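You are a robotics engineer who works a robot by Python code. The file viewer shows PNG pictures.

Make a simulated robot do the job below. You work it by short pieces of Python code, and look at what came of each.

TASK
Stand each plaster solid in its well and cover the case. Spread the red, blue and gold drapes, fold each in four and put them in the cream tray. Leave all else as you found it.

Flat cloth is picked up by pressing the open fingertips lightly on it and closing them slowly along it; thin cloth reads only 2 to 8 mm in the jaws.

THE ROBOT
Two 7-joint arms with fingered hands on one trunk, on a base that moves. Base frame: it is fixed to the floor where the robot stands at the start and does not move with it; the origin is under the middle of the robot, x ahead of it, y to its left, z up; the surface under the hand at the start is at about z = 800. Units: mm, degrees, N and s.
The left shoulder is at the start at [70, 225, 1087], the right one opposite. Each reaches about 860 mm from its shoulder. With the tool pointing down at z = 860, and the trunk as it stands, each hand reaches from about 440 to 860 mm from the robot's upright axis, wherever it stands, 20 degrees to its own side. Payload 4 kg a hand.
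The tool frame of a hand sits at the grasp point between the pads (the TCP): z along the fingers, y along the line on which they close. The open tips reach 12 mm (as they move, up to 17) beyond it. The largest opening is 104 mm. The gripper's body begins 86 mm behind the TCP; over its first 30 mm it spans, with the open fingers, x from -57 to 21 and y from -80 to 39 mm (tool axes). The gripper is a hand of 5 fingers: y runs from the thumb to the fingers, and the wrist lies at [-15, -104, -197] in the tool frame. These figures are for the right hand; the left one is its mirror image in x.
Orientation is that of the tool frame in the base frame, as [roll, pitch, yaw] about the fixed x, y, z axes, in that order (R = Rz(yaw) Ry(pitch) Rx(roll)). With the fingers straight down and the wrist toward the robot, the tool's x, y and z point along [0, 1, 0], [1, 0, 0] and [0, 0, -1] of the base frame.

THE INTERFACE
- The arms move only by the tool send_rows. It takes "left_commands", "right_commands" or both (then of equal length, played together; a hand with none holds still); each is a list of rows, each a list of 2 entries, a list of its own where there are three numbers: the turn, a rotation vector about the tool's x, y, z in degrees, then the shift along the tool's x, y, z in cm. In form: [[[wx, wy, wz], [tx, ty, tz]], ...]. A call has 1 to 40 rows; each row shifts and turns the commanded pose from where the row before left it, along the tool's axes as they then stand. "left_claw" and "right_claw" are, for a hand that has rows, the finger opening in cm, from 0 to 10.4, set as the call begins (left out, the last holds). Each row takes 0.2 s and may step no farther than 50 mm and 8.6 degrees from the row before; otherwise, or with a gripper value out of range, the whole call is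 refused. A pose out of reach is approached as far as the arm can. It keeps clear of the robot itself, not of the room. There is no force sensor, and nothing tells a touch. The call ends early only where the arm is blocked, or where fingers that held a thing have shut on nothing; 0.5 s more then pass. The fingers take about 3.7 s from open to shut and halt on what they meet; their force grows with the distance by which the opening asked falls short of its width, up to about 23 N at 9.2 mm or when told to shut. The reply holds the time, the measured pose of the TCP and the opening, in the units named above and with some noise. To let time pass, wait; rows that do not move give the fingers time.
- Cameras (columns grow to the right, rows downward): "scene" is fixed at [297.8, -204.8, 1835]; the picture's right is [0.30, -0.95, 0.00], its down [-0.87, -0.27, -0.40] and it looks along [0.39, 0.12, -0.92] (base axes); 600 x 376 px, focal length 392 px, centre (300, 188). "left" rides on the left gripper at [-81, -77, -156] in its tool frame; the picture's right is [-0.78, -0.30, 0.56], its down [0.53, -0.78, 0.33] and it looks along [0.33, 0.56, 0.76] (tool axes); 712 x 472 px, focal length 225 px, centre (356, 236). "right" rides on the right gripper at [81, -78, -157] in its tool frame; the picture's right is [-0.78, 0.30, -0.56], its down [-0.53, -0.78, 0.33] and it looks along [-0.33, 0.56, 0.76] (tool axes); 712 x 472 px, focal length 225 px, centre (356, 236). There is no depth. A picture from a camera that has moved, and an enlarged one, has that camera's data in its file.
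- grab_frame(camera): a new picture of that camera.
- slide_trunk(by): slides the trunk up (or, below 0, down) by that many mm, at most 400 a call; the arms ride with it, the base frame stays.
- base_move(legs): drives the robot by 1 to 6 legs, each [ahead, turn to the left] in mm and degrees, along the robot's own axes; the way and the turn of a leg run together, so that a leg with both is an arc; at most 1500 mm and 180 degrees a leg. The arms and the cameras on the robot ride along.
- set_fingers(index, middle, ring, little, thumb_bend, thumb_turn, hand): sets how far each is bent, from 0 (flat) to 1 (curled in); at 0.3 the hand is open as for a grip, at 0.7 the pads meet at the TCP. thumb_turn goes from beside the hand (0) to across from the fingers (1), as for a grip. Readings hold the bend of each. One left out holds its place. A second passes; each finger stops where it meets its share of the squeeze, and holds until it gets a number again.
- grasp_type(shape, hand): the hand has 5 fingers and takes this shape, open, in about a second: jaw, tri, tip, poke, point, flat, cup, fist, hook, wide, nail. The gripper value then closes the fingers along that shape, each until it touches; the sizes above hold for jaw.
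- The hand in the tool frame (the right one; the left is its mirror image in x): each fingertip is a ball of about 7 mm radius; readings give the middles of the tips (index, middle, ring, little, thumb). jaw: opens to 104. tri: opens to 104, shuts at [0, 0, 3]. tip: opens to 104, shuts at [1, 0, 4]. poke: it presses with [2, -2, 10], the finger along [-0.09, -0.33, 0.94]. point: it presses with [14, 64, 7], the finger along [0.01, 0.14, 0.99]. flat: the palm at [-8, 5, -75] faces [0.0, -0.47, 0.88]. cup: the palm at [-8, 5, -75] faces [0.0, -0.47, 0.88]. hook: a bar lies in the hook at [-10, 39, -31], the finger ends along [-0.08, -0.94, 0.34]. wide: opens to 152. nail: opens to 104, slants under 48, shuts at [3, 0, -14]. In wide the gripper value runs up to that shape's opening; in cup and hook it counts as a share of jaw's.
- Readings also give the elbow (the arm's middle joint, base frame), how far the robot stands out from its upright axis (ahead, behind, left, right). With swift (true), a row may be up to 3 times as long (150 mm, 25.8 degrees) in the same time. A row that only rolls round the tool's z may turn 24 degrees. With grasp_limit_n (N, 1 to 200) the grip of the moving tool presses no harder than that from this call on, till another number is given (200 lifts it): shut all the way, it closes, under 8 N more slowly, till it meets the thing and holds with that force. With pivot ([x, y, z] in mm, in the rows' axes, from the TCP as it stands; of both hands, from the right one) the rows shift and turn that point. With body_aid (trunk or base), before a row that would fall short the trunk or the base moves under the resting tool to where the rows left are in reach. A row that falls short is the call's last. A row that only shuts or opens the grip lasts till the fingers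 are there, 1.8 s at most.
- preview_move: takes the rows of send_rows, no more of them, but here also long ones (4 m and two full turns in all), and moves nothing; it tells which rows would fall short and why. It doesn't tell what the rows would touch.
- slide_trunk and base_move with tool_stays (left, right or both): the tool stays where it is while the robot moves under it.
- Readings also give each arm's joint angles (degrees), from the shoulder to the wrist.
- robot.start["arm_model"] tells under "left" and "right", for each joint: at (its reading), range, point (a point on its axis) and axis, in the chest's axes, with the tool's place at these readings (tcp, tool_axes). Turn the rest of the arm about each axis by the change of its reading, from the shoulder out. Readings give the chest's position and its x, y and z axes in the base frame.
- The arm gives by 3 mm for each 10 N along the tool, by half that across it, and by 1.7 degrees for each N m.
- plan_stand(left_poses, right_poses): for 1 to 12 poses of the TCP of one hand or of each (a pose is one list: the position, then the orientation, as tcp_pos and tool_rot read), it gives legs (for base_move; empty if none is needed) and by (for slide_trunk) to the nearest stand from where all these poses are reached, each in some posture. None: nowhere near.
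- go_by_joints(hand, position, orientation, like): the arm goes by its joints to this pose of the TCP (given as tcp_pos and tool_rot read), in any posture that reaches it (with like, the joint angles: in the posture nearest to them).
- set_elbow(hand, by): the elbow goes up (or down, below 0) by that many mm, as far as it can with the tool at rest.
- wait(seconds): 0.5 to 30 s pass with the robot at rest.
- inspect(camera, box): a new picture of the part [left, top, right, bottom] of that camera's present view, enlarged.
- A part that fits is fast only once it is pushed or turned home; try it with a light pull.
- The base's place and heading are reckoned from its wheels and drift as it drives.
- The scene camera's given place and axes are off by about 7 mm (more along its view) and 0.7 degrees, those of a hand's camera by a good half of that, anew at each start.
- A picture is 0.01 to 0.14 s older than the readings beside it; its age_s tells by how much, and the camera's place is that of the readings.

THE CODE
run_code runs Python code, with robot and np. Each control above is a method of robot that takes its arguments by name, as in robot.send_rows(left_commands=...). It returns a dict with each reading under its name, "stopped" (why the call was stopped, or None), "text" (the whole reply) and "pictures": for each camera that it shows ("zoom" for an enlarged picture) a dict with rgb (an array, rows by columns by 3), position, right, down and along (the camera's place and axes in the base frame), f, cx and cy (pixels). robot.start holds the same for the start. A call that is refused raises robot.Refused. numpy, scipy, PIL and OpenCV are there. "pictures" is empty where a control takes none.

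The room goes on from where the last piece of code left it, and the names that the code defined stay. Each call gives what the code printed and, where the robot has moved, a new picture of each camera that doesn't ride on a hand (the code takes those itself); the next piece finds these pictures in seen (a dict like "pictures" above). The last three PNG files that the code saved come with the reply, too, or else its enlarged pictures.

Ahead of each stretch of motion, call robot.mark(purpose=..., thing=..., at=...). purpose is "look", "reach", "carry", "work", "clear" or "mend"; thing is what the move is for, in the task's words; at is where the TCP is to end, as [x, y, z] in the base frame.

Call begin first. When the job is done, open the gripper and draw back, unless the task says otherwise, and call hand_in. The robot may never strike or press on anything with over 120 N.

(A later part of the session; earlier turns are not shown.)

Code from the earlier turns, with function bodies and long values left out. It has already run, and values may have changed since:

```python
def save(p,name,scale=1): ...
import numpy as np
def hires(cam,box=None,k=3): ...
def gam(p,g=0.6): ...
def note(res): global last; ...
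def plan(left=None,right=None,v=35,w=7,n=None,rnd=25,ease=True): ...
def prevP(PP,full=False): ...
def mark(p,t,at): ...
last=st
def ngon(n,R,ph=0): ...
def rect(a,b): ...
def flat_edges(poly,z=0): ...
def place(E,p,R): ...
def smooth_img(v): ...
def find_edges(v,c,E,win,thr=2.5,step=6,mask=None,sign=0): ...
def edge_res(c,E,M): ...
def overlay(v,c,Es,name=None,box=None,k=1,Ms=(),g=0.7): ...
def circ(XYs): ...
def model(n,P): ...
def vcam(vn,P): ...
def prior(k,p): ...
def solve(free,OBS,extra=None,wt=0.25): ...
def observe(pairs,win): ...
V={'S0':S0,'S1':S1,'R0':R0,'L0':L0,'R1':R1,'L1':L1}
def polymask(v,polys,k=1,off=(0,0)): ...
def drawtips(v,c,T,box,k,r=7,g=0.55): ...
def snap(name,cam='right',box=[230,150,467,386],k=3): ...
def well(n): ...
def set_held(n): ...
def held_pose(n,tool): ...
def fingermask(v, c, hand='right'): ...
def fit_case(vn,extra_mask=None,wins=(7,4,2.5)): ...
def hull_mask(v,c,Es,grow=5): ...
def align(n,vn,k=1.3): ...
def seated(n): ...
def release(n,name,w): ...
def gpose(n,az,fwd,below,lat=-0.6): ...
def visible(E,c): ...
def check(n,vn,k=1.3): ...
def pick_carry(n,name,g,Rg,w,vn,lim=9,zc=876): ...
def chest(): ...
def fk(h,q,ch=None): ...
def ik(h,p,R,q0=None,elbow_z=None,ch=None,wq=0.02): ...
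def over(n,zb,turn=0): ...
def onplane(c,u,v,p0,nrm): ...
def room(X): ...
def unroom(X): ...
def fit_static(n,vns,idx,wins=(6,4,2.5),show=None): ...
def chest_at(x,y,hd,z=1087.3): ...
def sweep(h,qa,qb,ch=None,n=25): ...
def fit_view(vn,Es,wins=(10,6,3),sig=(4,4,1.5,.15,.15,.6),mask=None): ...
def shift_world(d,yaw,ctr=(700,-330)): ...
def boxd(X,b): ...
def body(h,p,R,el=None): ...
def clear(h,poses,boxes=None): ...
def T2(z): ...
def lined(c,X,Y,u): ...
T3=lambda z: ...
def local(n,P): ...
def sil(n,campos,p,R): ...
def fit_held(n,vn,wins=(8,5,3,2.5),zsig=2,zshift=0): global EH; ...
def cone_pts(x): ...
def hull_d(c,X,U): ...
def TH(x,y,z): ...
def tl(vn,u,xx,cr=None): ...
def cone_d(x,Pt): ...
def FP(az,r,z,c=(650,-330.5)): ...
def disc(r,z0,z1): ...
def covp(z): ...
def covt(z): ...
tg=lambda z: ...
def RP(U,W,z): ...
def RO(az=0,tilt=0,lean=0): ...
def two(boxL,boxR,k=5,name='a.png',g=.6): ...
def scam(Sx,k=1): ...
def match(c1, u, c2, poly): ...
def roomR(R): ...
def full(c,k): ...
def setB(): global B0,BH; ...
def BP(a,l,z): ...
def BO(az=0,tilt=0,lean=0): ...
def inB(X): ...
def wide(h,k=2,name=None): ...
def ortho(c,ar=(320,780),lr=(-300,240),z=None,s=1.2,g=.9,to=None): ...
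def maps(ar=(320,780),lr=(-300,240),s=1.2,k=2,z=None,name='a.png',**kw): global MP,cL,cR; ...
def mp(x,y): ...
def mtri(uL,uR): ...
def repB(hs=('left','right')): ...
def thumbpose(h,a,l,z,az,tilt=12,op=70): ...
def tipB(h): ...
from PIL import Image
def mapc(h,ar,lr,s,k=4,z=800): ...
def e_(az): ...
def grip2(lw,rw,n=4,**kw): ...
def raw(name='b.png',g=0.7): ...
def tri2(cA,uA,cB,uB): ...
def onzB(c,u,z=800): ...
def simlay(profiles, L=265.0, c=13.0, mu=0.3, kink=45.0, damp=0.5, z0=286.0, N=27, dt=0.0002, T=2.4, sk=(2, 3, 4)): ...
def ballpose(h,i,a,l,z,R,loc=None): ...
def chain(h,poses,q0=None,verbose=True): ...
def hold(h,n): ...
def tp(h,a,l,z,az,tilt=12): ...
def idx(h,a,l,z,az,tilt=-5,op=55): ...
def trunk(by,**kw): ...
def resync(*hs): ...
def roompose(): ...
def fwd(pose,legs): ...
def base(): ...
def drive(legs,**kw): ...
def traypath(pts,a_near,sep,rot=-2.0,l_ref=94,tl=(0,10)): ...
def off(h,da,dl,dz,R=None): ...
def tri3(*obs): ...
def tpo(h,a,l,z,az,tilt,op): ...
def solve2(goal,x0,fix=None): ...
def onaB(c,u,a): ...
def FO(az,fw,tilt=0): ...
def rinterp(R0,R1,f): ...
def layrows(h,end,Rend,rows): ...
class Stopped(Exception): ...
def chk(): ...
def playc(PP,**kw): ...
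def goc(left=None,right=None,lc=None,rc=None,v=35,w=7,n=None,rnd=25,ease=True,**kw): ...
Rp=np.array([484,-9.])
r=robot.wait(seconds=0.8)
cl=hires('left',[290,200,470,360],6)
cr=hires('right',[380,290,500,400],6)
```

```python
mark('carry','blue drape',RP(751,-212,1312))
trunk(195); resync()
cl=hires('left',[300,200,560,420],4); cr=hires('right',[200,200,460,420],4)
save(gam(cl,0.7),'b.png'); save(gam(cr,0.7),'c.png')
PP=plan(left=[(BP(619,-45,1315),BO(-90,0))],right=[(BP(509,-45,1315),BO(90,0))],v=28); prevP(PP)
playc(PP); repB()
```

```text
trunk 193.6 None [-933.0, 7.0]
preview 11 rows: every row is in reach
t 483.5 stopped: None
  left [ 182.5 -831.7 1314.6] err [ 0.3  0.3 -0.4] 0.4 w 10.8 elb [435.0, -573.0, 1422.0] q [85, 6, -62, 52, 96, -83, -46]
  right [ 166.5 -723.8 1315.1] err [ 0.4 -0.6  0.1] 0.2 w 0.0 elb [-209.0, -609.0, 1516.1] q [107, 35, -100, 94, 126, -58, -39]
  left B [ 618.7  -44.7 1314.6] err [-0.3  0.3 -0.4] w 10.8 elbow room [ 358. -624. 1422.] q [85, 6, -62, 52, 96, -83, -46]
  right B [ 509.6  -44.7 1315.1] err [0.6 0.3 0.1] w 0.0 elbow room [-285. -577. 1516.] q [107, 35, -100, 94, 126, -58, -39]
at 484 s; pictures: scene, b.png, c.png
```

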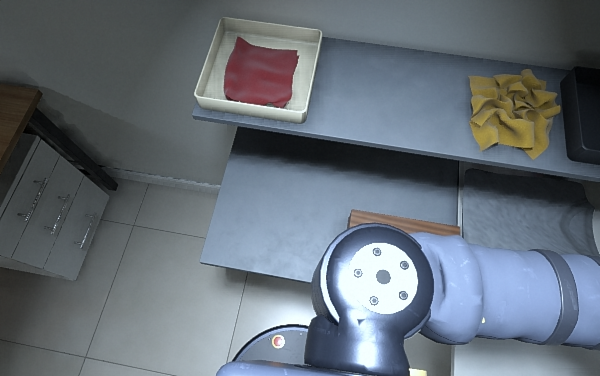

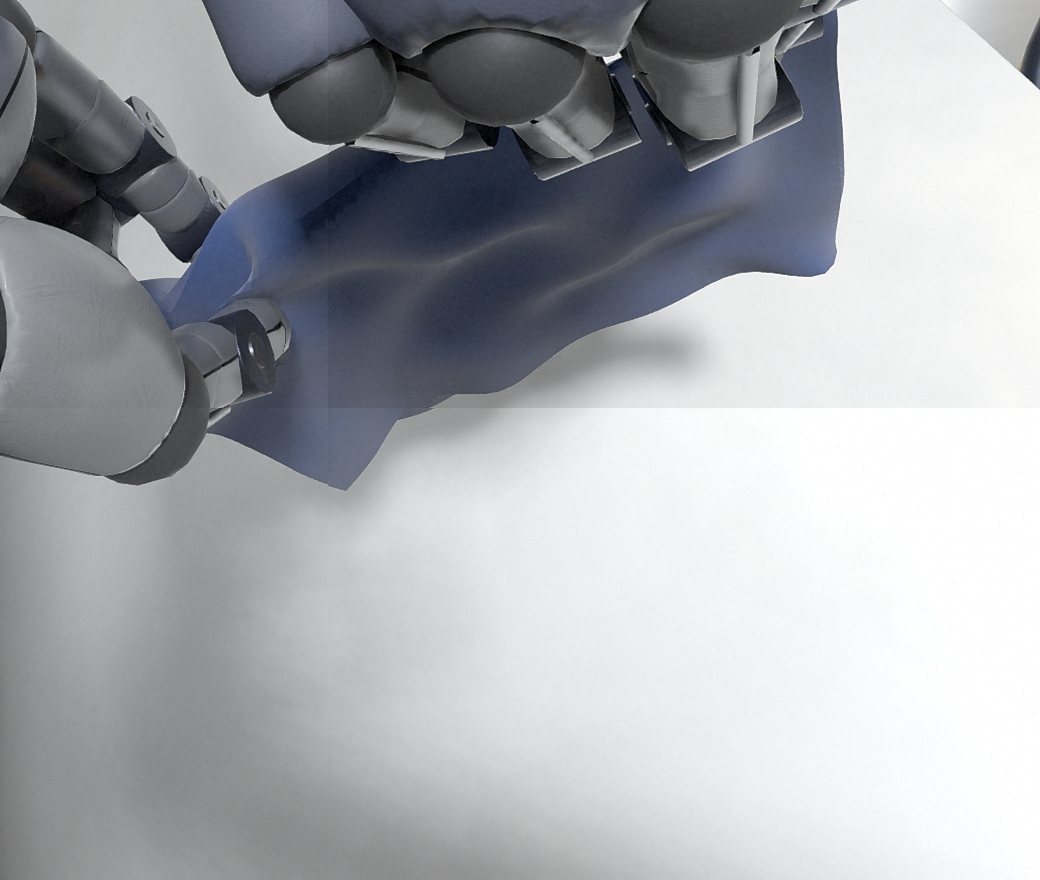

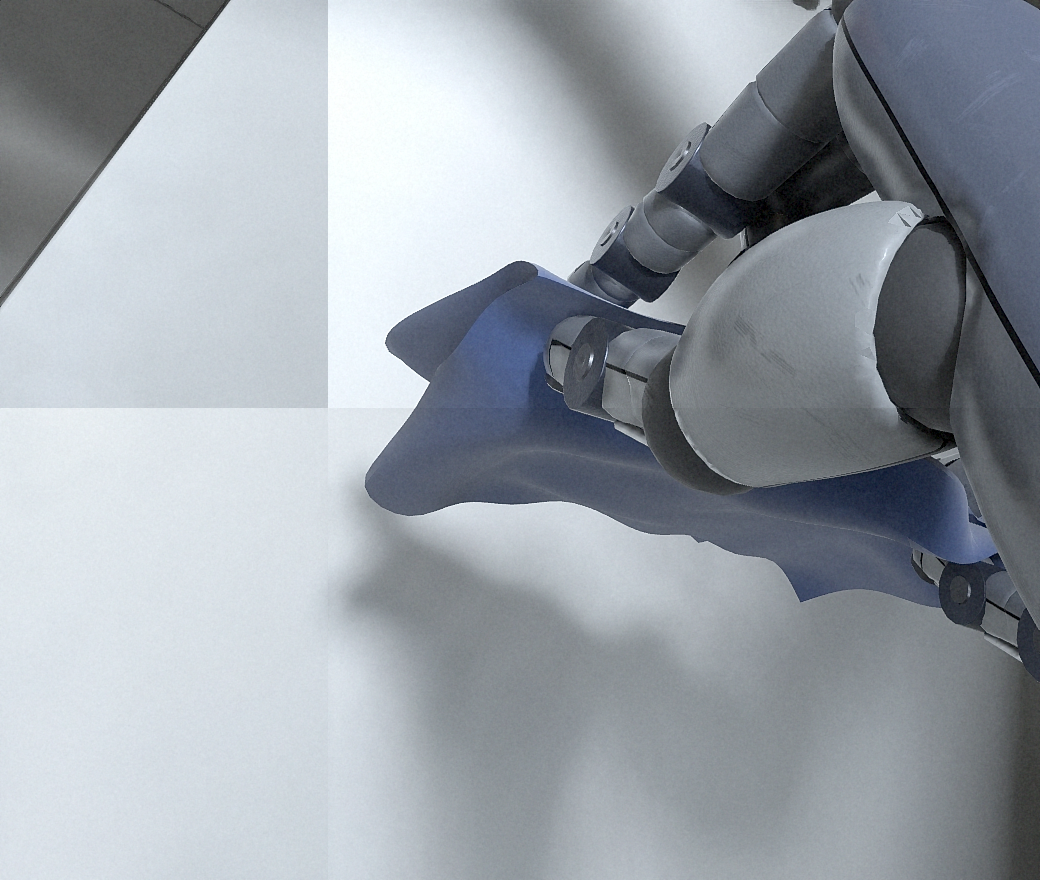

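```python
import inspect as _i
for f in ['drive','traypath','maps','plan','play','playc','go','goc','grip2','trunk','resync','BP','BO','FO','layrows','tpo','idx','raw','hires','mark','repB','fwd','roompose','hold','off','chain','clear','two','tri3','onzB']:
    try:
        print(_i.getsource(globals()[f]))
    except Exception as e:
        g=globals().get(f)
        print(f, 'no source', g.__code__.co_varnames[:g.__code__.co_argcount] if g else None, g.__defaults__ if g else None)
print(roompose()); repB()
```

```text
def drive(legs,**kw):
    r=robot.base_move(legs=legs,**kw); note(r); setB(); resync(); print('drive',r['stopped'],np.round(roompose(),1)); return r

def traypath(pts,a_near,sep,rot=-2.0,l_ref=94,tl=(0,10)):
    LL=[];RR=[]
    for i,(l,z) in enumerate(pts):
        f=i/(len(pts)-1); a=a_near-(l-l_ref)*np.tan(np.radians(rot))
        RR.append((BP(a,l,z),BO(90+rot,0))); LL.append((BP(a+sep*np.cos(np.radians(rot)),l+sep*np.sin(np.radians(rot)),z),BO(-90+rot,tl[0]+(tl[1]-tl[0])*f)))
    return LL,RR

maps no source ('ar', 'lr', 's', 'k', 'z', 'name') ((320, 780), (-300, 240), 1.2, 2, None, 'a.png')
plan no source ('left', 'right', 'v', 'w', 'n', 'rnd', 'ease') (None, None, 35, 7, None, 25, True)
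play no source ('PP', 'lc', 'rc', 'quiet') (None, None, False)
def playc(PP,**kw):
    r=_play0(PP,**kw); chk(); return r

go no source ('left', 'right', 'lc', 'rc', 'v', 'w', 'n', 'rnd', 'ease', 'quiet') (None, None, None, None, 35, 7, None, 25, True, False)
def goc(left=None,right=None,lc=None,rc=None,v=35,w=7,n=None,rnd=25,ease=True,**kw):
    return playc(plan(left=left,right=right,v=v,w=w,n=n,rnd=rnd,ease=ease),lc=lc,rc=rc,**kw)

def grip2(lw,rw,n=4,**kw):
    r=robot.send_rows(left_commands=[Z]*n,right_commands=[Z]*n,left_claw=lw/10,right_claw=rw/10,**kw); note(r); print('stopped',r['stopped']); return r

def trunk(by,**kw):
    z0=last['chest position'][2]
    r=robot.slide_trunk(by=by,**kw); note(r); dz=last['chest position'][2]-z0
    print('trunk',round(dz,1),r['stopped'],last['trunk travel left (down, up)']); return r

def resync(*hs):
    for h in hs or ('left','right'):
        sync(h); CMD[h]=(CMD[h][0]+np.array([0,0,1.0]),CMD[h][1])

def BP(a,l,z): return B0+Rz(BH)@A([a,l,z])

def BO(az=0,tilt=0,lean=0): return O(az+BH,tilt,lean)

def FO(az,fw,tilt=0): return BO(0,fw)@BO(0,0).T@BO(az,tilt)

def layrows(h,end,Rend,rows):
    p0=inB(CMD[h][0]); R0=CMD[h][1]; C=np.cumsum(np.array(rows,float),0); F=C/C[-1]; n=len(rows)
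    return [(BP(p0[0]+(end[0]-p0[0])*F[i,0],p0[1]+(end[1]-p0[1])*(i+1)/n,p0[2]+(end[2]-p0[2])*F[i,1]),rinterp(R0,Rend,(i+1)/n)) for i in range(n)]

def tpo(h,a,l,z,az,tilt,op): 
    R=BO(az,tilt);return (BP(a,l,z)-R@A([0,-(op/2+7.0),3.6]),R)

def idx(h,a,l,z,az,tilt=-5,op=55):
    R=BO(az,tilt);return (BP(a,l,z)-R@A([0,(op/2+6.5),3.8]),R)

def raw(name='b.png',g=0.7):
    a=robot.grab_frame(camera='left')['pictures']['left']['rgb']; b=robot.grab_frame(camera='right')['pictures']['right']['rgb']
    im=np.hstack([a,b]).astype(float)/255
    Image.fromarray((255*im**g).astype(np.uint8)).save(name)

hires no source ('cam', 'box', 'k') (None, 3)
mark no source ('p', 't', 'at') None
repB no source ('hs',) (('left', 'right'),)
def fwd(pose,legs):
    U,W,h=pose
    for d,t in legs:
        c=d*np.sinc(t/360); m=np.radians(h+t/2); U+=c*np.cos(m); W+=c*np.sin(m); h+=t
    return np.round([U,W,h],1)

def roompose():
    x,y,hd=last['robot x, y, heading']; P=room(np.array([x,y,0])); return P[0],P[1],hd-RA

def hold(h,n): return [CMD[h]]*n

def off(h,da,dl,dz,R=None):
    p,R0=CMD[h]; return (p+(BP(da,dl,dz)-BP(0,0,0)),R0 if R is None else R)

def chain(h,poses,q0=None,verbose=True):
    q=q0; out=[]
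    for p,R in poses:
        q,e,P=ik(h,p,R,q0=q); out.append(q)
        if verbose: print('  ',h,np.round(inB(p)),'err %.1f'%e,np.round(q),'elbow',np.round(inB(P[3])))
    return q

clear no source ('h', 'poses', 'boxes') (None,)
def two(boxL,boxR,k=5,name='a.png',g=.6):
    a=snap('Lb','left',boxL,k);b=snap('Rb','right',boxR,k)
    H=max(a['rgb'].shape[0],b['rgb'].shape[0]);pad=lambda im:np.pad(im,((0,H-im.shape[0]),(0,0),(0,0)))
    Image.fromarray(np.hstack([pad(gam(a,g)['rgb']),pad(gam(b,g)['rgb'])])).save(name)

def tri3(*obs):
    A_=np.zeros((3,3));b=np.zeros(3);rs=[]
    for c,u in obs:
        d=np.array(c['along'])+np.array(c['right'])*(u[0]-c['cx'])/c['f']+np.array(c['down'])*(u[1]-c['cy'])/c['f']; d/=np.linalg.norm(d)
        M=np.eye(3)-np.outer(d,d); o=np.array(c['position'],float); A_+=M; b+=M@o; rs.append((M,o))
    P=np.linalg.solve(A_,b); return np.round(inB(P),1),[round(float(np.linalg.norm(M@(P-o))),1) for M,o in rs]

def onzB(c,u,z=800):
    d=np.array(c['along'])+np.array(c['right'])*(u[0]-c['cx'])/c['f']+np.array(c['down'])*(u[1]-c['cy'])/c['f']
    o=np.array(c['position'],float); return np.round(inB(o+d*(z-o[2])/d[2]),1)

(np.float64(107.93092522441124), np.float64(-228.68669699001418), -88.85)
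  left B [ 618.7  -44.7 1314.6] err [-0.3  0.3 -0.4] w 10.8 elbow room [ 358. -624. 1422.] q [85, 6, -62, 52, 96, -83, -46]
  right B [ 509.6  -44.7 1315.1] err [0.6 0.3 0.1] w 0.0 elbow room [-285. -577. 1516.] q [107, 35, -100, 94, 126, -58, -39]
at 484 s; pictures: none, as the robot has not moved
```

```python
raw('b.png')
c=robot.grab_frame(camera='scene')['pictures']['scene']
Image.fromarray(c['rgb']).resize((1200,752),Image.LANCZOS).save('a.png')
print(fwd(roompose(),[[-85,87.2],[180,0]]))
print(last['how far the robot stands out from its upright axis (ahead, behind, left, right)'] if 'how far the robot stands out from its upright axis (ahead, behind, left, right)' in last else list(last.keys()))
```

```text
[ 233.6 -179.2   -1.6]
['stopped', 'text', 't', 'left_tcp_pos', 'left_tool_rot', 'left_width', 'left_shape', 'left_bend', 'left_fingertips', 'left_joint angles', 'left_elbow', 'right_tcp_pos', 'right_tool_rot', 'right_width', 'right_shape', 'right_bend', 'right_fingertips', 'right_joint angles', 'right_elbow', "left joints allow a turn about the tool's z of", "right joints allow a turn about the tool's z of", 'trunk travel left (down, up)', 'robot x, y, heading', 'stands out', 'chest position', 'chest axes', 'pictures']
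at 484 s; pictures: b.png, a.png
```

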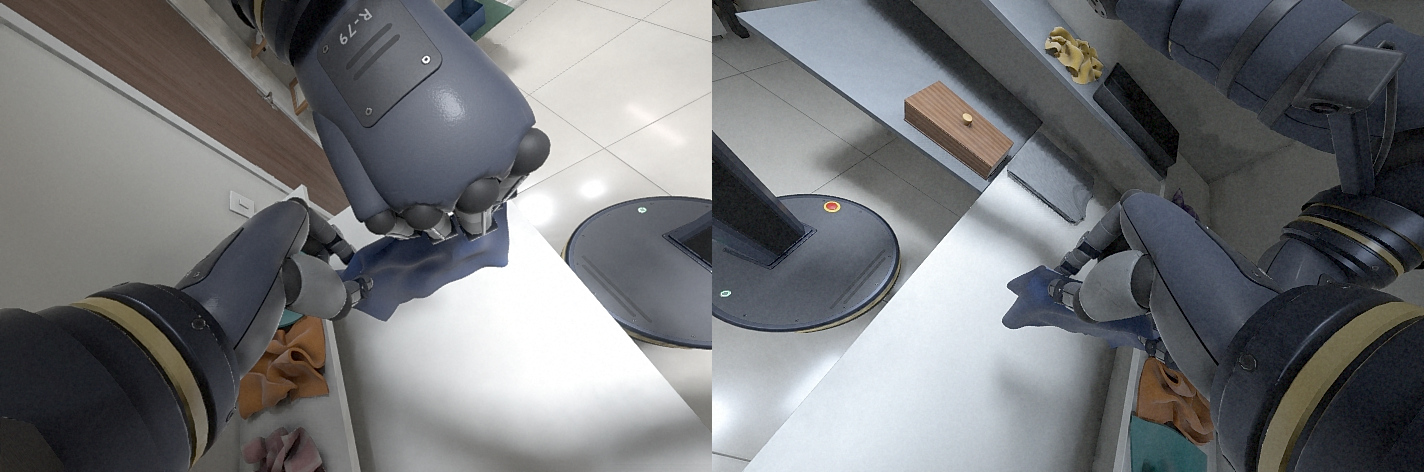

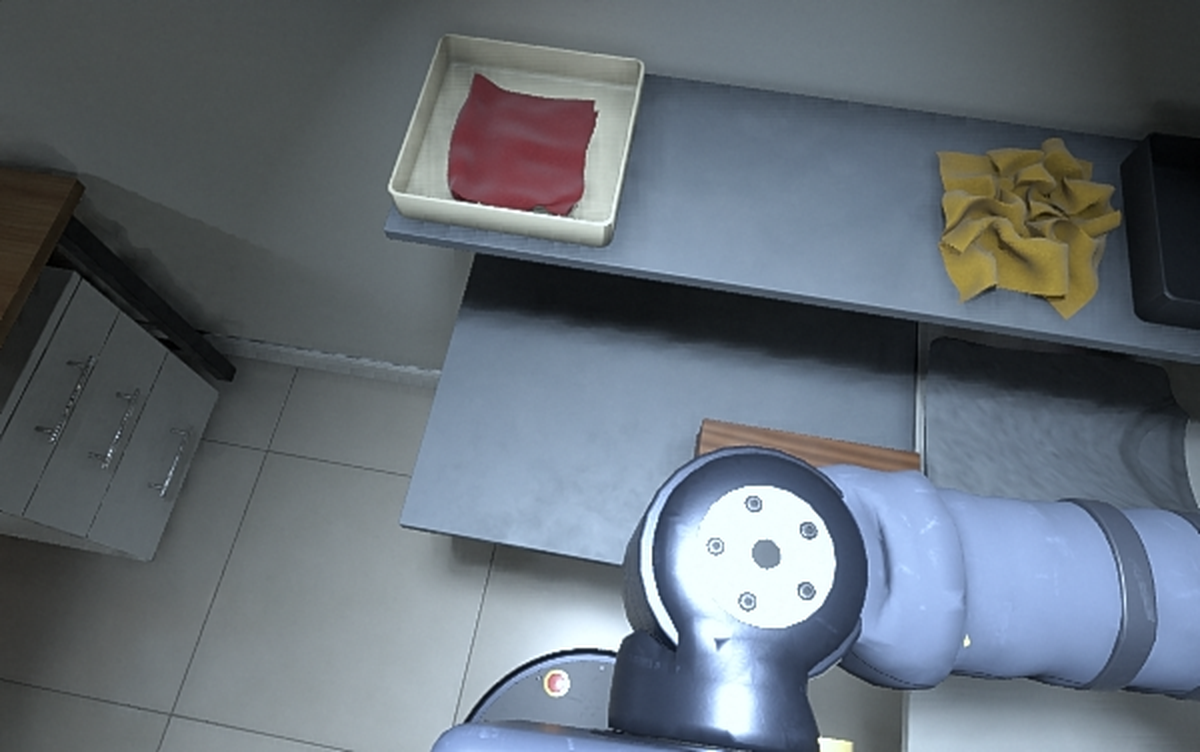

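```python
mark('carry','blue drape to the cream tray',RP(800,-60,1175) if 'RP' in globals() else [0,0,0])
r=drive([[-85,87.2],[180,0]])
repB()
maps(ar=(400,740),lr=(-160,260),s=1.5,z=1184)
raw('b.png')
```

```text
base room [ 229.6 -171.7    0. ] 2.0
drive None [ 229.6 -171.7    2. ]
  left B [ 624.1  -46.5 1312.7] err [ 0.  0. -1.] w 10.7 elbow room [ 625.   85. 1421.] q [85, 6, -62, 52, 96, -83, -46]
  right B [ 514.3  -46.  1313.5] err [ 0.  0. -1.] w 0.0 elbow room [ 585. -559. 1515.] q [106, 35, -100, 94, 126, -59, -39]
at 490 s; pictures: scene, a.png, b.png
```

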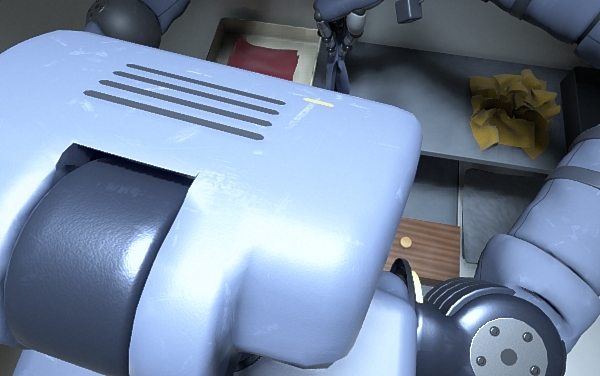

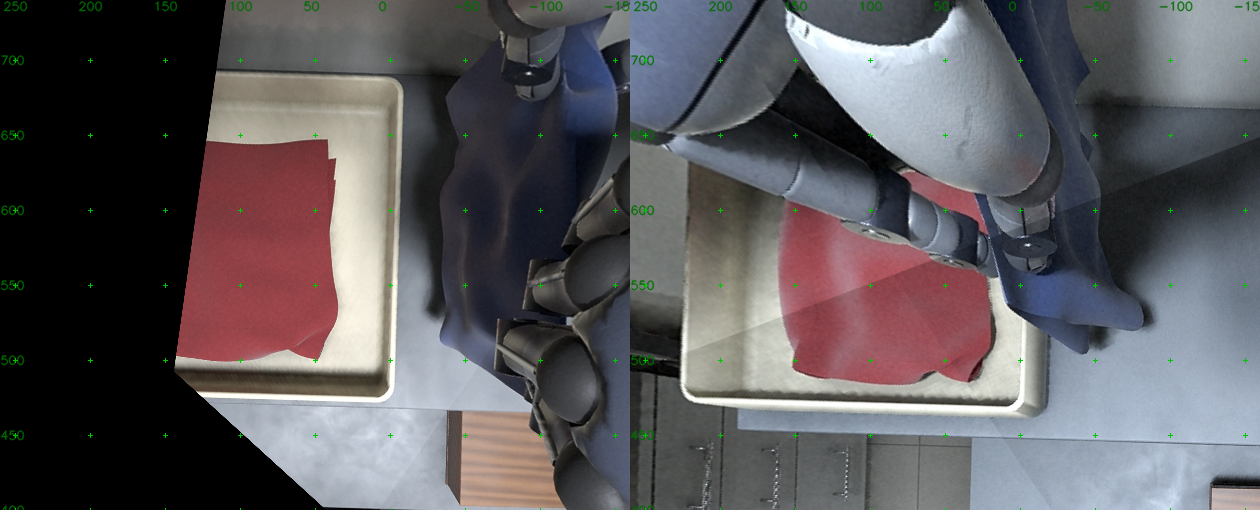

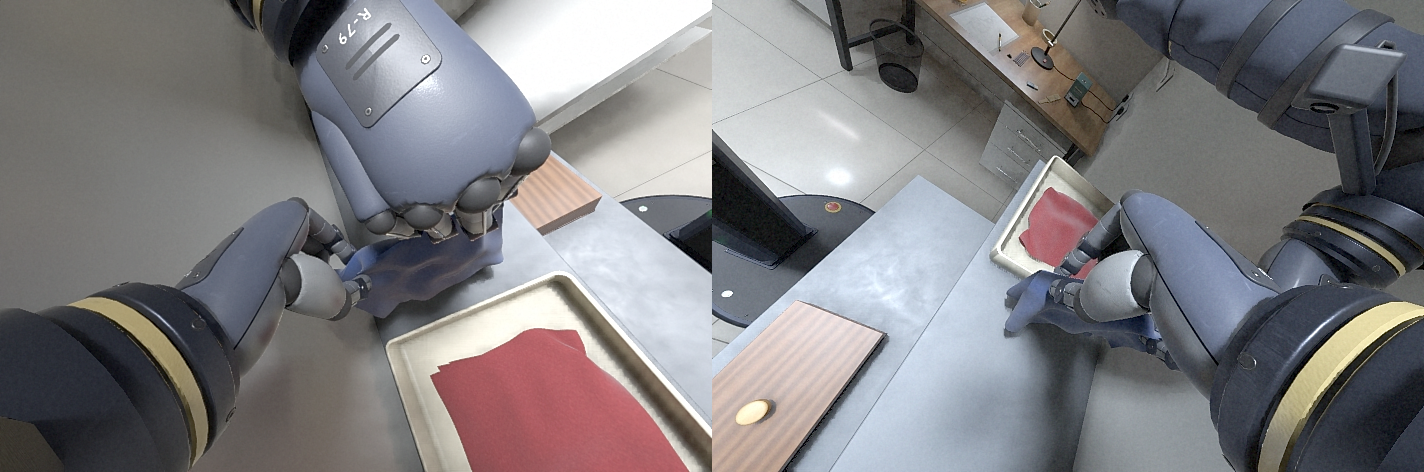

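```python
two([320,180,520,340],[270,240,470,380],k=4,name='a.png',g=0.55)
maps(ar=(440,720),lr=(-100,260),s=1.7,z=1146,name='b.png')
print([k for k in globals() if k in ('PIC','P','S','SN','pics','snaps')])
import inspect as _i
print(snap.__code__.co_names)
```

```text
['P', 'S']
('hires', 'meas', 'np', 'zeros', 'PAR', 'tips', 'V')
at 490 s; pictures: a.png, b.png
```

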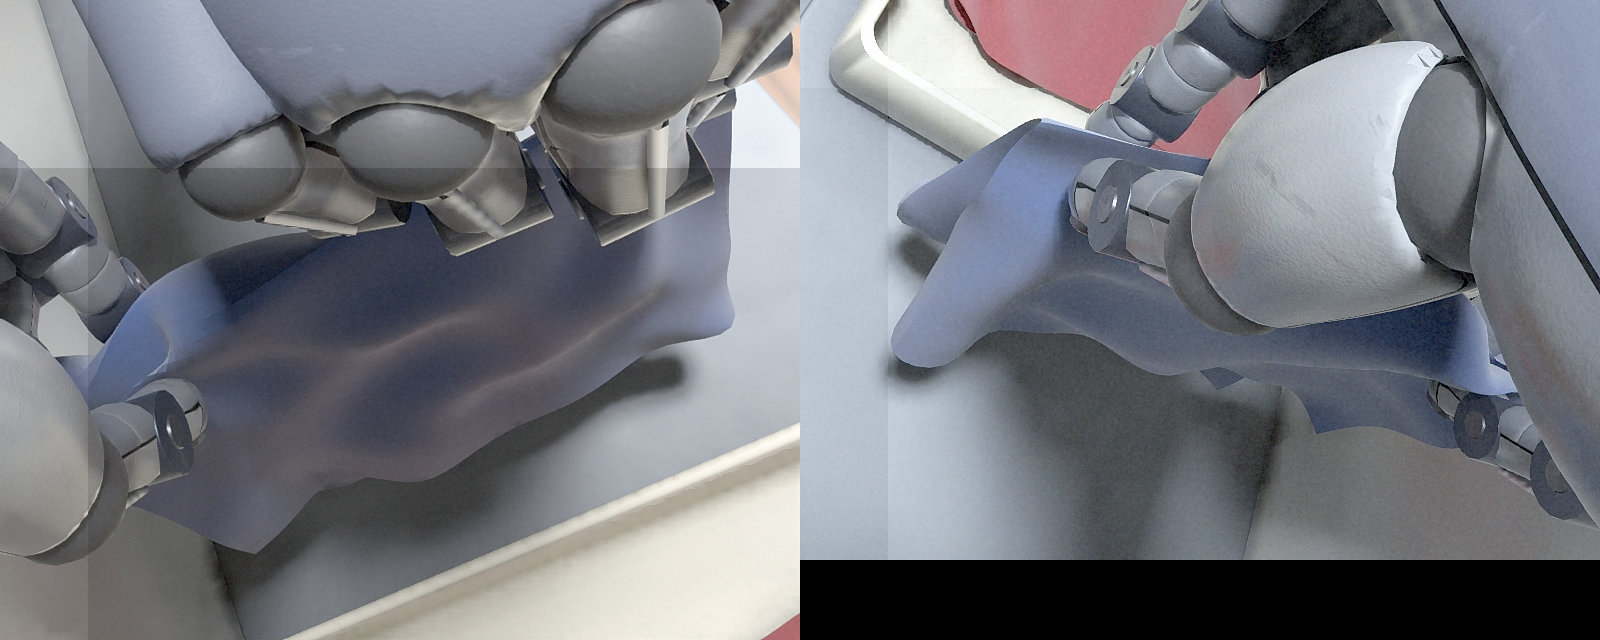

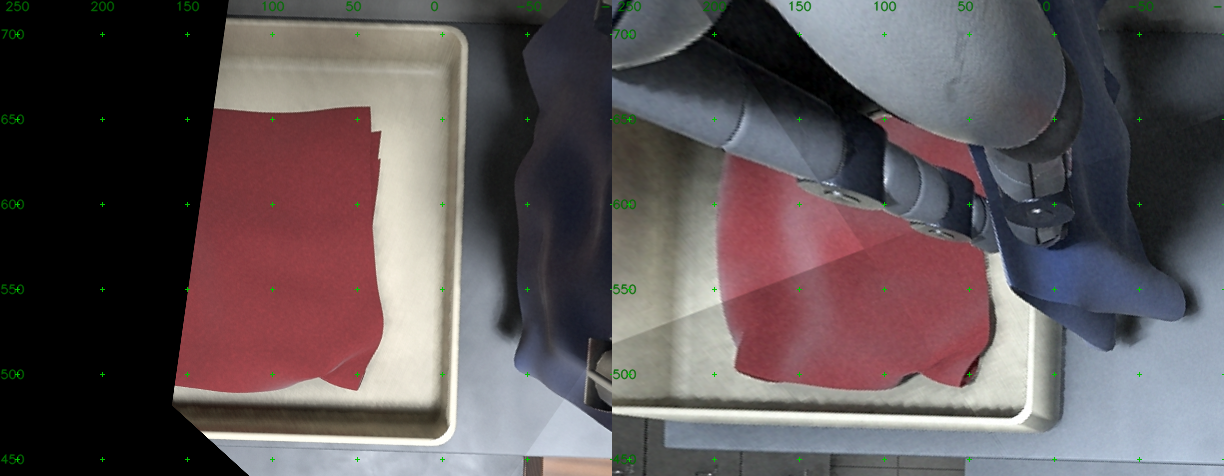

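```python
print(type(V), list(V.keys())[-5:], type(V['Lb']))
Lb=V['Lb']; Rb=V['Rb']
Lb=Lb if isinstance(Lb,dict) and 'along' in Lb else Lb[0]; Rb=Rb if isinstance(Rb,dict) and 'along' in Rb else Rb[0]
for pr in [(515,432),(425,388)]:
    print(pr,tri3((Lb,(255,553)),(Rb,pr)))
for pr in [(98,208),(120,362)]:
    print(pr,tri3((Lb,(730,328)),(Rb,pr)))
for z in (1150,1170,1190,1210):
    print(z,onzB(Lb,(255,553),z),onzB(Lb,(730,328),z),onzB(Rb,(515,432),z),onzB(Rb,(425,388),z),onzB(Rb,(98,208),z),onzB(Rb,(120,362),z))
```

```text
<class 'dict'> ['R59', 'La', 'Ra', 'Lb', 'Rb'] <class 'dict'>
(515, 432) (array([ 471.9,  -24.3, 1443.3]), [88.1, 88.1])
(425, 388) (array([ 466. ,  -27.9, 1452.2]), [91.3, 91.3])
(98, 208) (array([ 488.5,  -83.7, 1437.5]), [80.4, 80.4])
(120, 362) (array([ 486.6,  -84.6, 1431.7]), [80.2, 80.2])
1150 [2080.2 -891.6 1150. ] [ 599.2 -346.6 1150. ] [ 410.6   39.8 1150. ] [ 348.1   33.1 1150. ] [ 174.3   25.5 1150. ] [ 240.1  -41.7 1150. ]
1170 [1984. -834. 1170.] [ 595.5 -323.  1170. ] [ 411.7   29.7 1170. ] [ 353.1   23.5 1170. ] [ 190.    16.3 1170. ] [ 251.7  -46.7 1170. ]
1190 [1887.9 -776.5 1190. ] [ 591.8 -299.5 1190. ] [ 412.8   19.7 1190. ] [ 358.    13.8 1190. ] [ 205.6    7.1 1190. ] [ 263.4  -51.7 1190. ]
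1210 [1791.7 -718.9 1210. ] [ 588.1 -275.9 1210. ] [ 413.9    9.6 1210. ] [ 363.     4.2 1210. ] [ 221.3   -2.  1210. ] [ 275.   -56.7 1210. ]
at 490 s; pictures: none, as the robot has not moved
```

```python
print({k:(v if k!='rgb' else v.shape) for k,v in V['Lb'].items()})
a=hires('left',[320,180,520,340],4); b=hires('right',[270,240,470,380],4)
print({k:(v if k!='rgb' else v.shape) for k,v in a.items()})
for pr in [(515,432),(425,388)]:
    print(pr,tri3((a,(255,553)),(b,pr)))
for pr in [(98,208),(120,362)]:
    print(pr,tri3((a,(730,328)),(b,pr)))
for z in (1150,1170,1190,1210):
    print(z,onzB(a,(255,553),z),onzB(a,(730,328),z),onzB(b,(515,432),z),onzB(b,(425,388),z),onzB(b,(98,208),z),onzB(b,(120,362),z))
```

```text
{'position': array([ 777.3,  -23.3, 1470.4]), 'right': array([-0.8,  0.2, -0.6]), 'down': array([ 0.4,  0.8, -0.3]), 'along': array([ 0.4, -0.5, -0.8]), 'f': 449.2, 'cx': 712.0, 'cy': 472.0, 'rgb': (944, 1424, 3), 'cam': 'left', 'tool': (array([ 873.1,  -85.9, 1312.7]), array([[ 1. ,  0.2, -0. ],
       [ 0.2, -1. , -0. ],
       [-0. ,  0. , -1. ]])), 'tips': array([[ 873.2,  -95. , 1310.6],
       [ 882.5,  -81.1, 1371.6],
       [ 896.8,  -77.8, 1377.4],
       [ 909.2,  -73.6, 1382.7],
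       [ 871.8,  -79.2, 1311.7]])}
{'position': array([ 777.3,  -23.3, 1470.4]), 'right': array([-0.8,  0.2, -0.6]), 'down': array([ 0.4,  0.8, -0.3]), 'along': array([ 0.4, -0.5, -0.8]), 'f': 898.4, 'cx': 144.0, 'cy': 224.0, 'rgb': (640, 800, 3), 'cam': 'left'}
(515, 432) (array([ 673.1,  -45.1, 1193.8]), [8.7, 8.7])
(425, 388) (array([ 673.1,  -43.2, 1158.5]), [8.6, 8.6])
(98, 208) (array([ 508.5,  -39.5, 1166.5]), [2.4, 2.4])
(120, 362) (array([ 523.7,  -61. , 1156.5]), [22.6, 22.6])
1150 [ 685.4  -50.1 1150. ] [ 508.9  -44.8 1150. ] [ 722.2  -37.7 1150. ] [ 669.8  -38.2 1150. ] [ 510.7  -33.6 1150. ] [ 541.4  -76.7 1150. ]
1170 [ 676.3  -45.1 1170. ] [ 510.8  -40.1 1170. ] [ 704.1  -42.9 1170. ] [ 654.9  -43.5 1170. ] [ 505.6  -39.2 1170. ] [ 534.5  -79.6 1170. ]
1190 [ 667.2  -40.  1190. ] [ 512.7  -35.4 1190. ] [ 685.9  -48.2 1190. ] [ 640.   -48.7 1190. ] [ 500.5  -44.7 1190. ] [ 527.5  -82.5 1190. ]
1210 [ 658.1  -35.  1210. ] [ 514.6  -30.6 1210. ] [ 667.8  -53.5 1210. ] [ 625.1  -53.9 1210. ] [ 495.4  -50.2 1210. ] [ 520.5  -85.3 1210. ]
at 490 s; pictures: 2801_zoom.png, 2802_zoom.png, 2803_zoom.png
```

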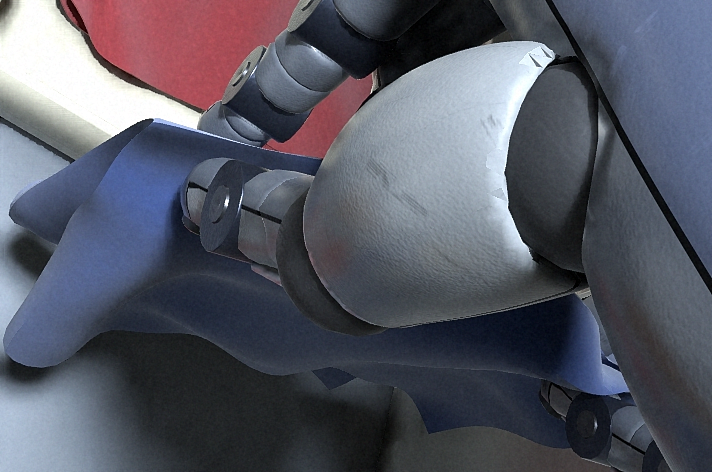

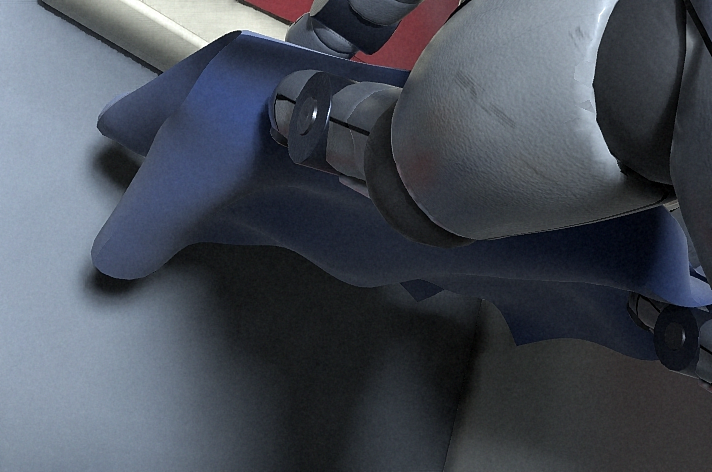

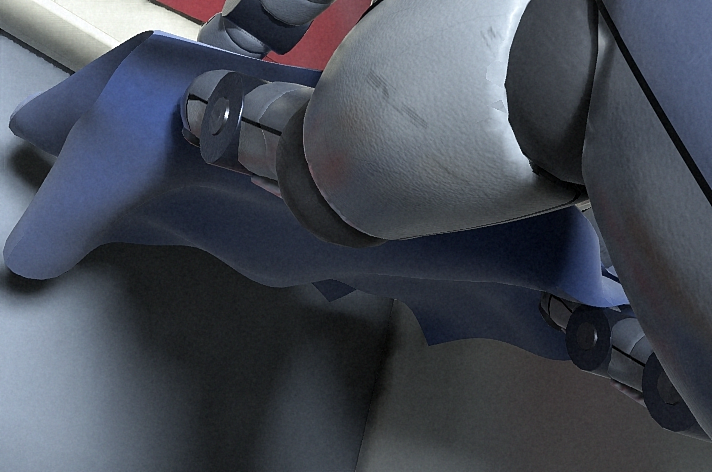

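```python
pts=[(-43,1297),(-3,1275),(57,1237),(112,1203),(147,1185),(161,1178)]
LL,RR=traypath(pts,509,109.8,rot=-2.0,l_ref=110)
PP=plan(left=LL,right=RR,v=16)
print(prevP(PP))
chain('left',LL[::2]+LL[-1:]); chain('right',RR[::2]+RR[-1:]);
```

```text
preview 19 rows: every row is in reach
True
   left [ 613.  -47. 1297.] err 0.0 [ 83.   8. -63.  57.  96. -82. -46.] elbow [ 405.  251. 1408.]
   left [ 617.   53. 1237.] err 0.0 [ 73.  22. -59.  65.  99. -80. -55.] elbow [ 379.  332. 1359.]
   left [ 620.  143. 1185.] err 0.0 [ 66.  31. -56.  62. 103. -81. -69.] elbow [ 349.  378. 1331.]
   left [ 621.  157. 1178.] err 0.0 [ 65.  32. -54.  60. 105. -82. -72.] elbow [ 344.  384. 1326.]
   right [ 504.  -43. 1297.] err 0.0 [ 106.   36. -102.   98.  123.  -54.  -36.] elbow [ 342. -405. 1511.]
   right [ 507.   57. 1237.] err 0.0 [ 101.   20. -105.   91.  117.  -44.  -29.] elbow [ 386. -323. 1493.]
   right [ 510.  147. 1185.] err 0.0 [  95.    5. -107.   78.  115.  -40.  -26.] elbow [ 405. -234. 1462.]
   right [ 511.  161. 1178.] err 0.0 [  94.    2. -107.   75.  115.  -40.  -26.] elbow [ 405. -220. 1456.]
at 490 s; pictures: scene
```

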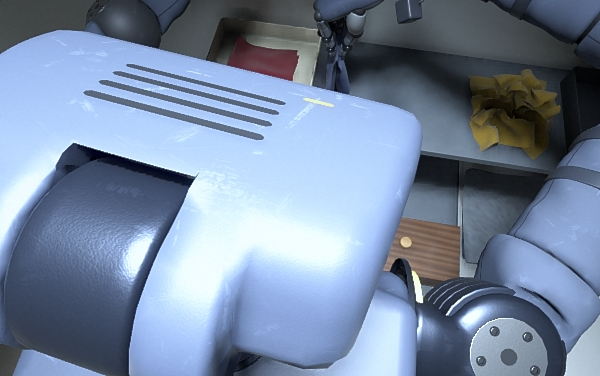

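```python
mark('carry','blue drape into the cream tray',RR[-1][0])
r=playc(PP)
repB()
maps(ar=(440,720),lr=(-60,260),s=1.8,z=1158)
raw('b.png')
```

```text
t 494.3 stopped: None
  left [ 833.6  114.8 1178.4] err [-3.1  0.3  0.4] 0.2 w 10.7 elb [524.0, 292.0, 1325.0] q [64, 31, -53, 60, 104, -82, -72]
  right [ 724.4  100.5 1178.2] err [-3.3 -0.   0.2] 0.3 w 0.0 elb [682.0, -293.0, 1455.0] q [94, 2, -107, 75, 114, -40, -26]
  left B [ 617.5  158.  1178.4] err [-3.   0.8  0.4] w 10.7 elbow room [ 557.  223. 1325.] q [64, 31, -53, 60, 104, -82, -72]
  right B [ 507.5  161.5 1178.2] err [-3.3  0.5  0.2] w 0.0 elbow room [ 639. -378. 1455.] q [94, 2, -107, 75, 114, -40, -26]
at 494 s; pictures: scene, a.png, b.png
```

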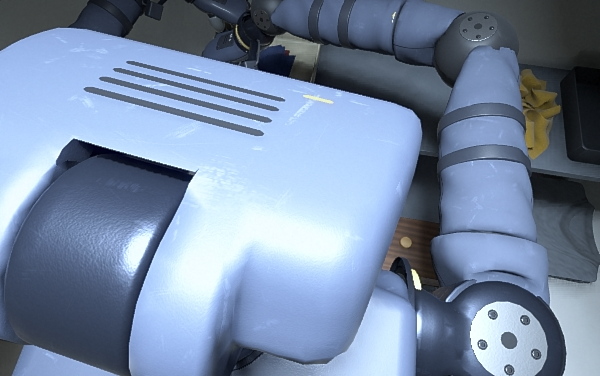

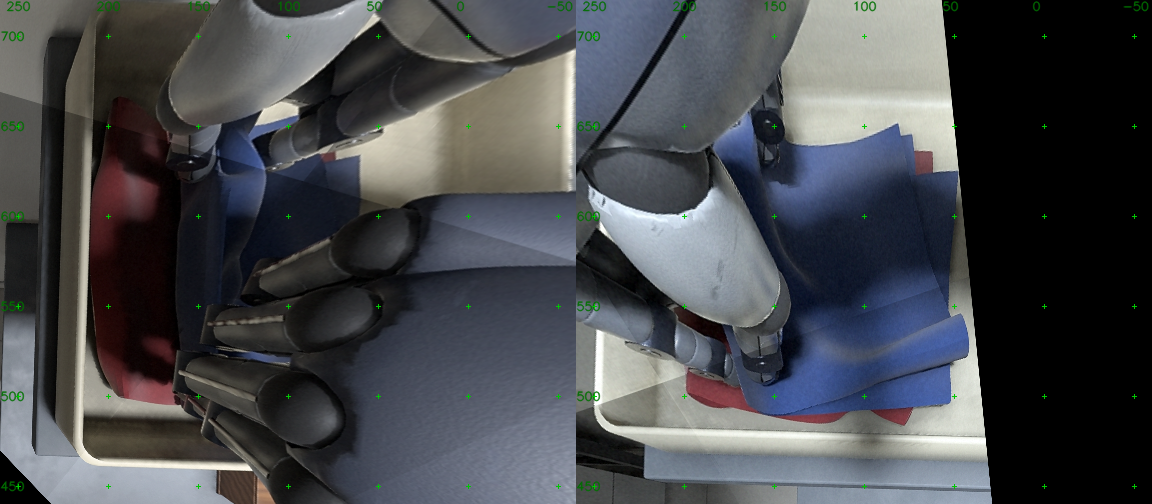

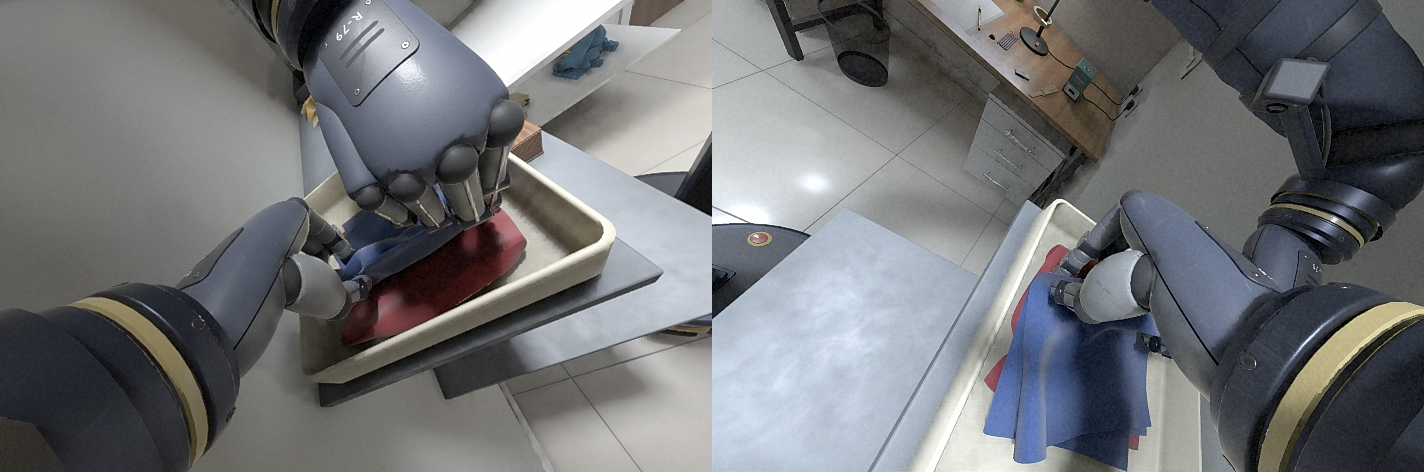

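```python
mark('clear','blue drape',off('right',0,8,90)[0])
r=goc(left=[off('left',3,9,-1)],right=[off('right',3,9,-1)],n=2)
r=grip2(32,32,3)
r=goc(left=[off('left',0,4,30),off('left',0,-5,95)],right=[off('right',0,4,30),off('right',0,-5,95)],v=22)
repB()
maps(ar=(440,720),lr=(-60,260),s=1.8,z=1158)
raw('b.png')
```

```text
t 495.2 stopped: None
  left [ 835.9  124.3 1178.1] err [-2.3  0.5  1.1] 0.2 w 10.7 elb [525.0, 292.0, 1327.0] q [65, 31, -53, 58, 104, -83, -74]
  right [ 726.1  109.5 1176.9] err [-3.2 -0.4 -0.1] 0.3 w 0.0 elb [680.0, -284.0, 1451.0] q [93, 1, -107, 73, 114, -41, -27]
stopped None
t 498.5 stopped: None
  left [ 836.1  119.2 1273.1] err [-2.9  0.3  1.1] 0.2 w 31.1 elb [536.0, 297.0, 1369.0] q [73, 32, -52, 61, 107, -89, -65]
  right [ 726.5  104.9 1272.3] err [-3.6 -0.1  0.3] 0.3 w 32.2 elb [676.0, -295.0, 1505.0] q [102, 2, -102, 74, 120, -48, -25]
  left B [ 620.7  161.9 1273.1] err [-2.8  0.7  1.1] w 31.1 elbow room [ 570.  226. 1369.] q [73, 32, -52, 61, 107, -89, -65]
  right B [ 510.3  165.5 1272.3] err [-3.5  0.5  0.3] w 32.2 elbow room [ 633. -379. 1505.] q [102, 2, -102, 74, 120, -48, -25]
at 498 s; pictures: scene, a.png, b.png
```

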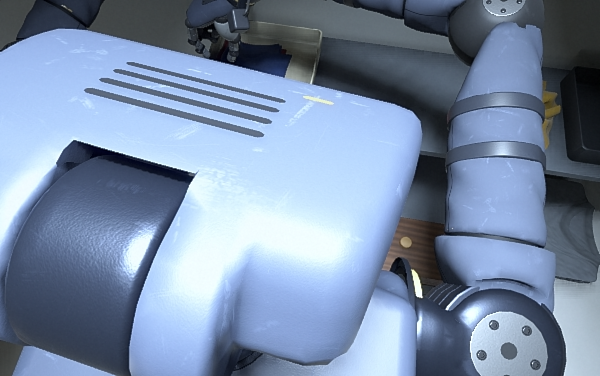

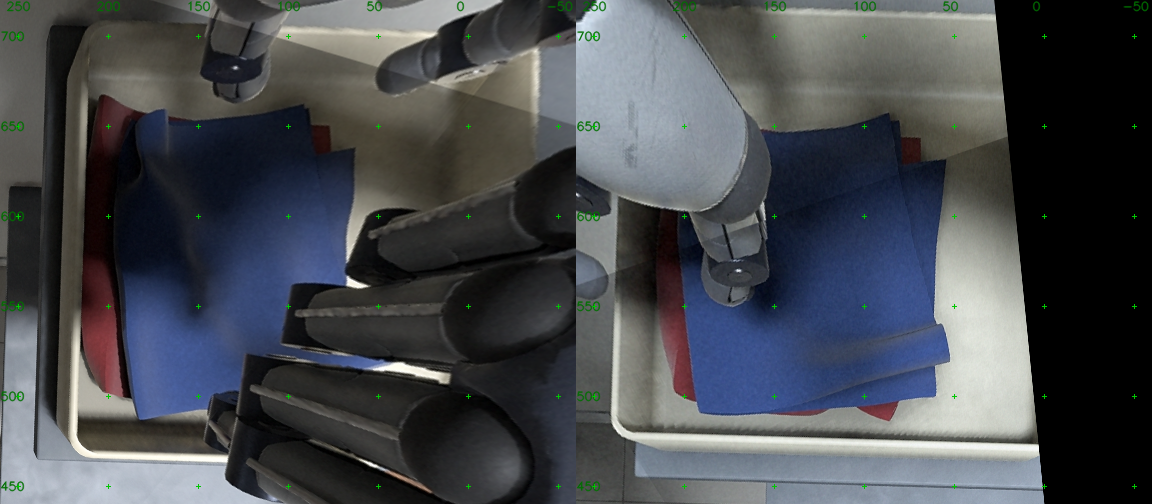

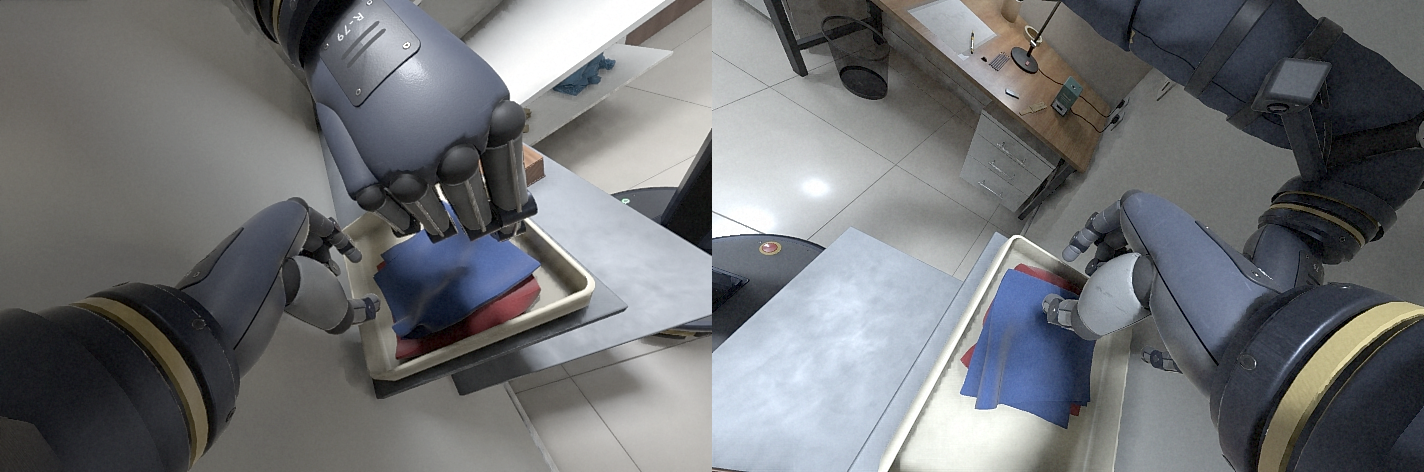

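```python
a=hires('left',[360,210,560,370],4); b=hires('right',[230,255,400,445],4)
H=max(a['rgb'].shape[0],b['rgb'].shape[0]);pad=lambda im:np.pad(im,((0,H-im.shape[0]),(0,0),(0,0)))
Image.fromarray(np.hstack([pad(gam(a,.6)['rgb']),pad(gam(b,.6)['rgb'])])).save('a.png')
```

```text
at 498 s; pictures: a.png
```

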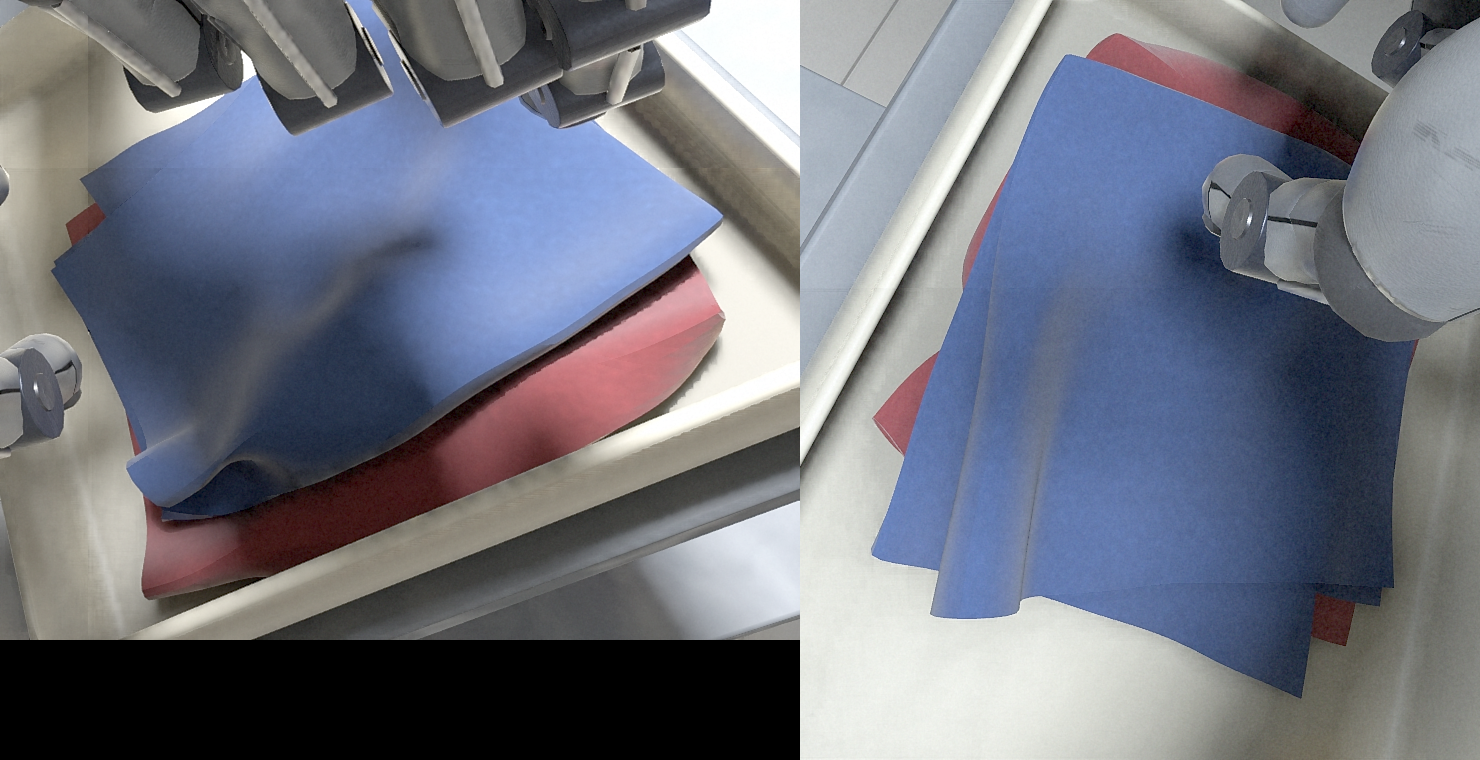

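```python
print('bot far',tri3((a,(81,180)),(b,(502,697))))
print('top far1',tri3((a,(55,261)),(b,(581,605))))
print('top far2',tri3((a,(52,270)),(b,(594,587))))
print('crease near',tri3((a,(724,218)),(b,(268,56))))
print('red far',tri3((a,(66,225)),(b,(545,646))))
print('red crease near',tri3((a,(724,316)),(b,(315,34))))
for z in (1148,1155,1162,1170):
    print(z,'botnear',onzB(b,(72,553),z),'topnear',onzB(b,(131,614),z),onzB(b,(220,608),z),'far crease',onzB(a,(127,470),z),onzB(a,(163,520),z))
```

```text
bot far (array([ 642. ,   51.4, 1143.5]), [0.3, 0.3])
top far1 (array([ 662.6,   79.4, 1146.9]), [0.3, 0.3])
top far2 (array([ 662.9,   85.2, 1151.3]), [0.2, 0.2])
crease near (array([ 490.4,  184.8, 1168.4]), [4.0, 4.0])
red far (array([ 654.3,   66.1, 1143.8]), [0.0, 0.0])
red crease near (array([ 503. ,  201. , 1161.6]), [4.2, 4.2])
1148 botnear [ 500.7   57.7 1148. ] topnear [ 521.    49.1 1148. ] [ 543.2   54.8 1148. ] far crease [ 662.   161.5 1148. ] [ 656.3  179.5 1148. ]
1155 botnear [ 498.9   58.5 1155. ] topnear [ 518.7   50.2 1155. ] [ 540.3   55.7 1155. ] far crease [ 658.9  164.3 1155. ] [ 653.3  181.8 1155. ]
1162 botnear [ 497.    59.3 1162. ] topnear [ 516.4   51.2 1162. ] [ 537.4   56.6 1162. ] far crease [ 655.8  167.1 1162. ] [ 650.4  184.1 1162. ]
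1170 botnear [ 494.9   60.2 1170. ] topnear [ 513.7   52.3 1170. ] [ 534.1   57.6 1170. ] far crease [ 652.3  170.2 1170. ] [ 647.   186.7 1170. ]
at 498 s; pictures: none, as the robot has not moved
```

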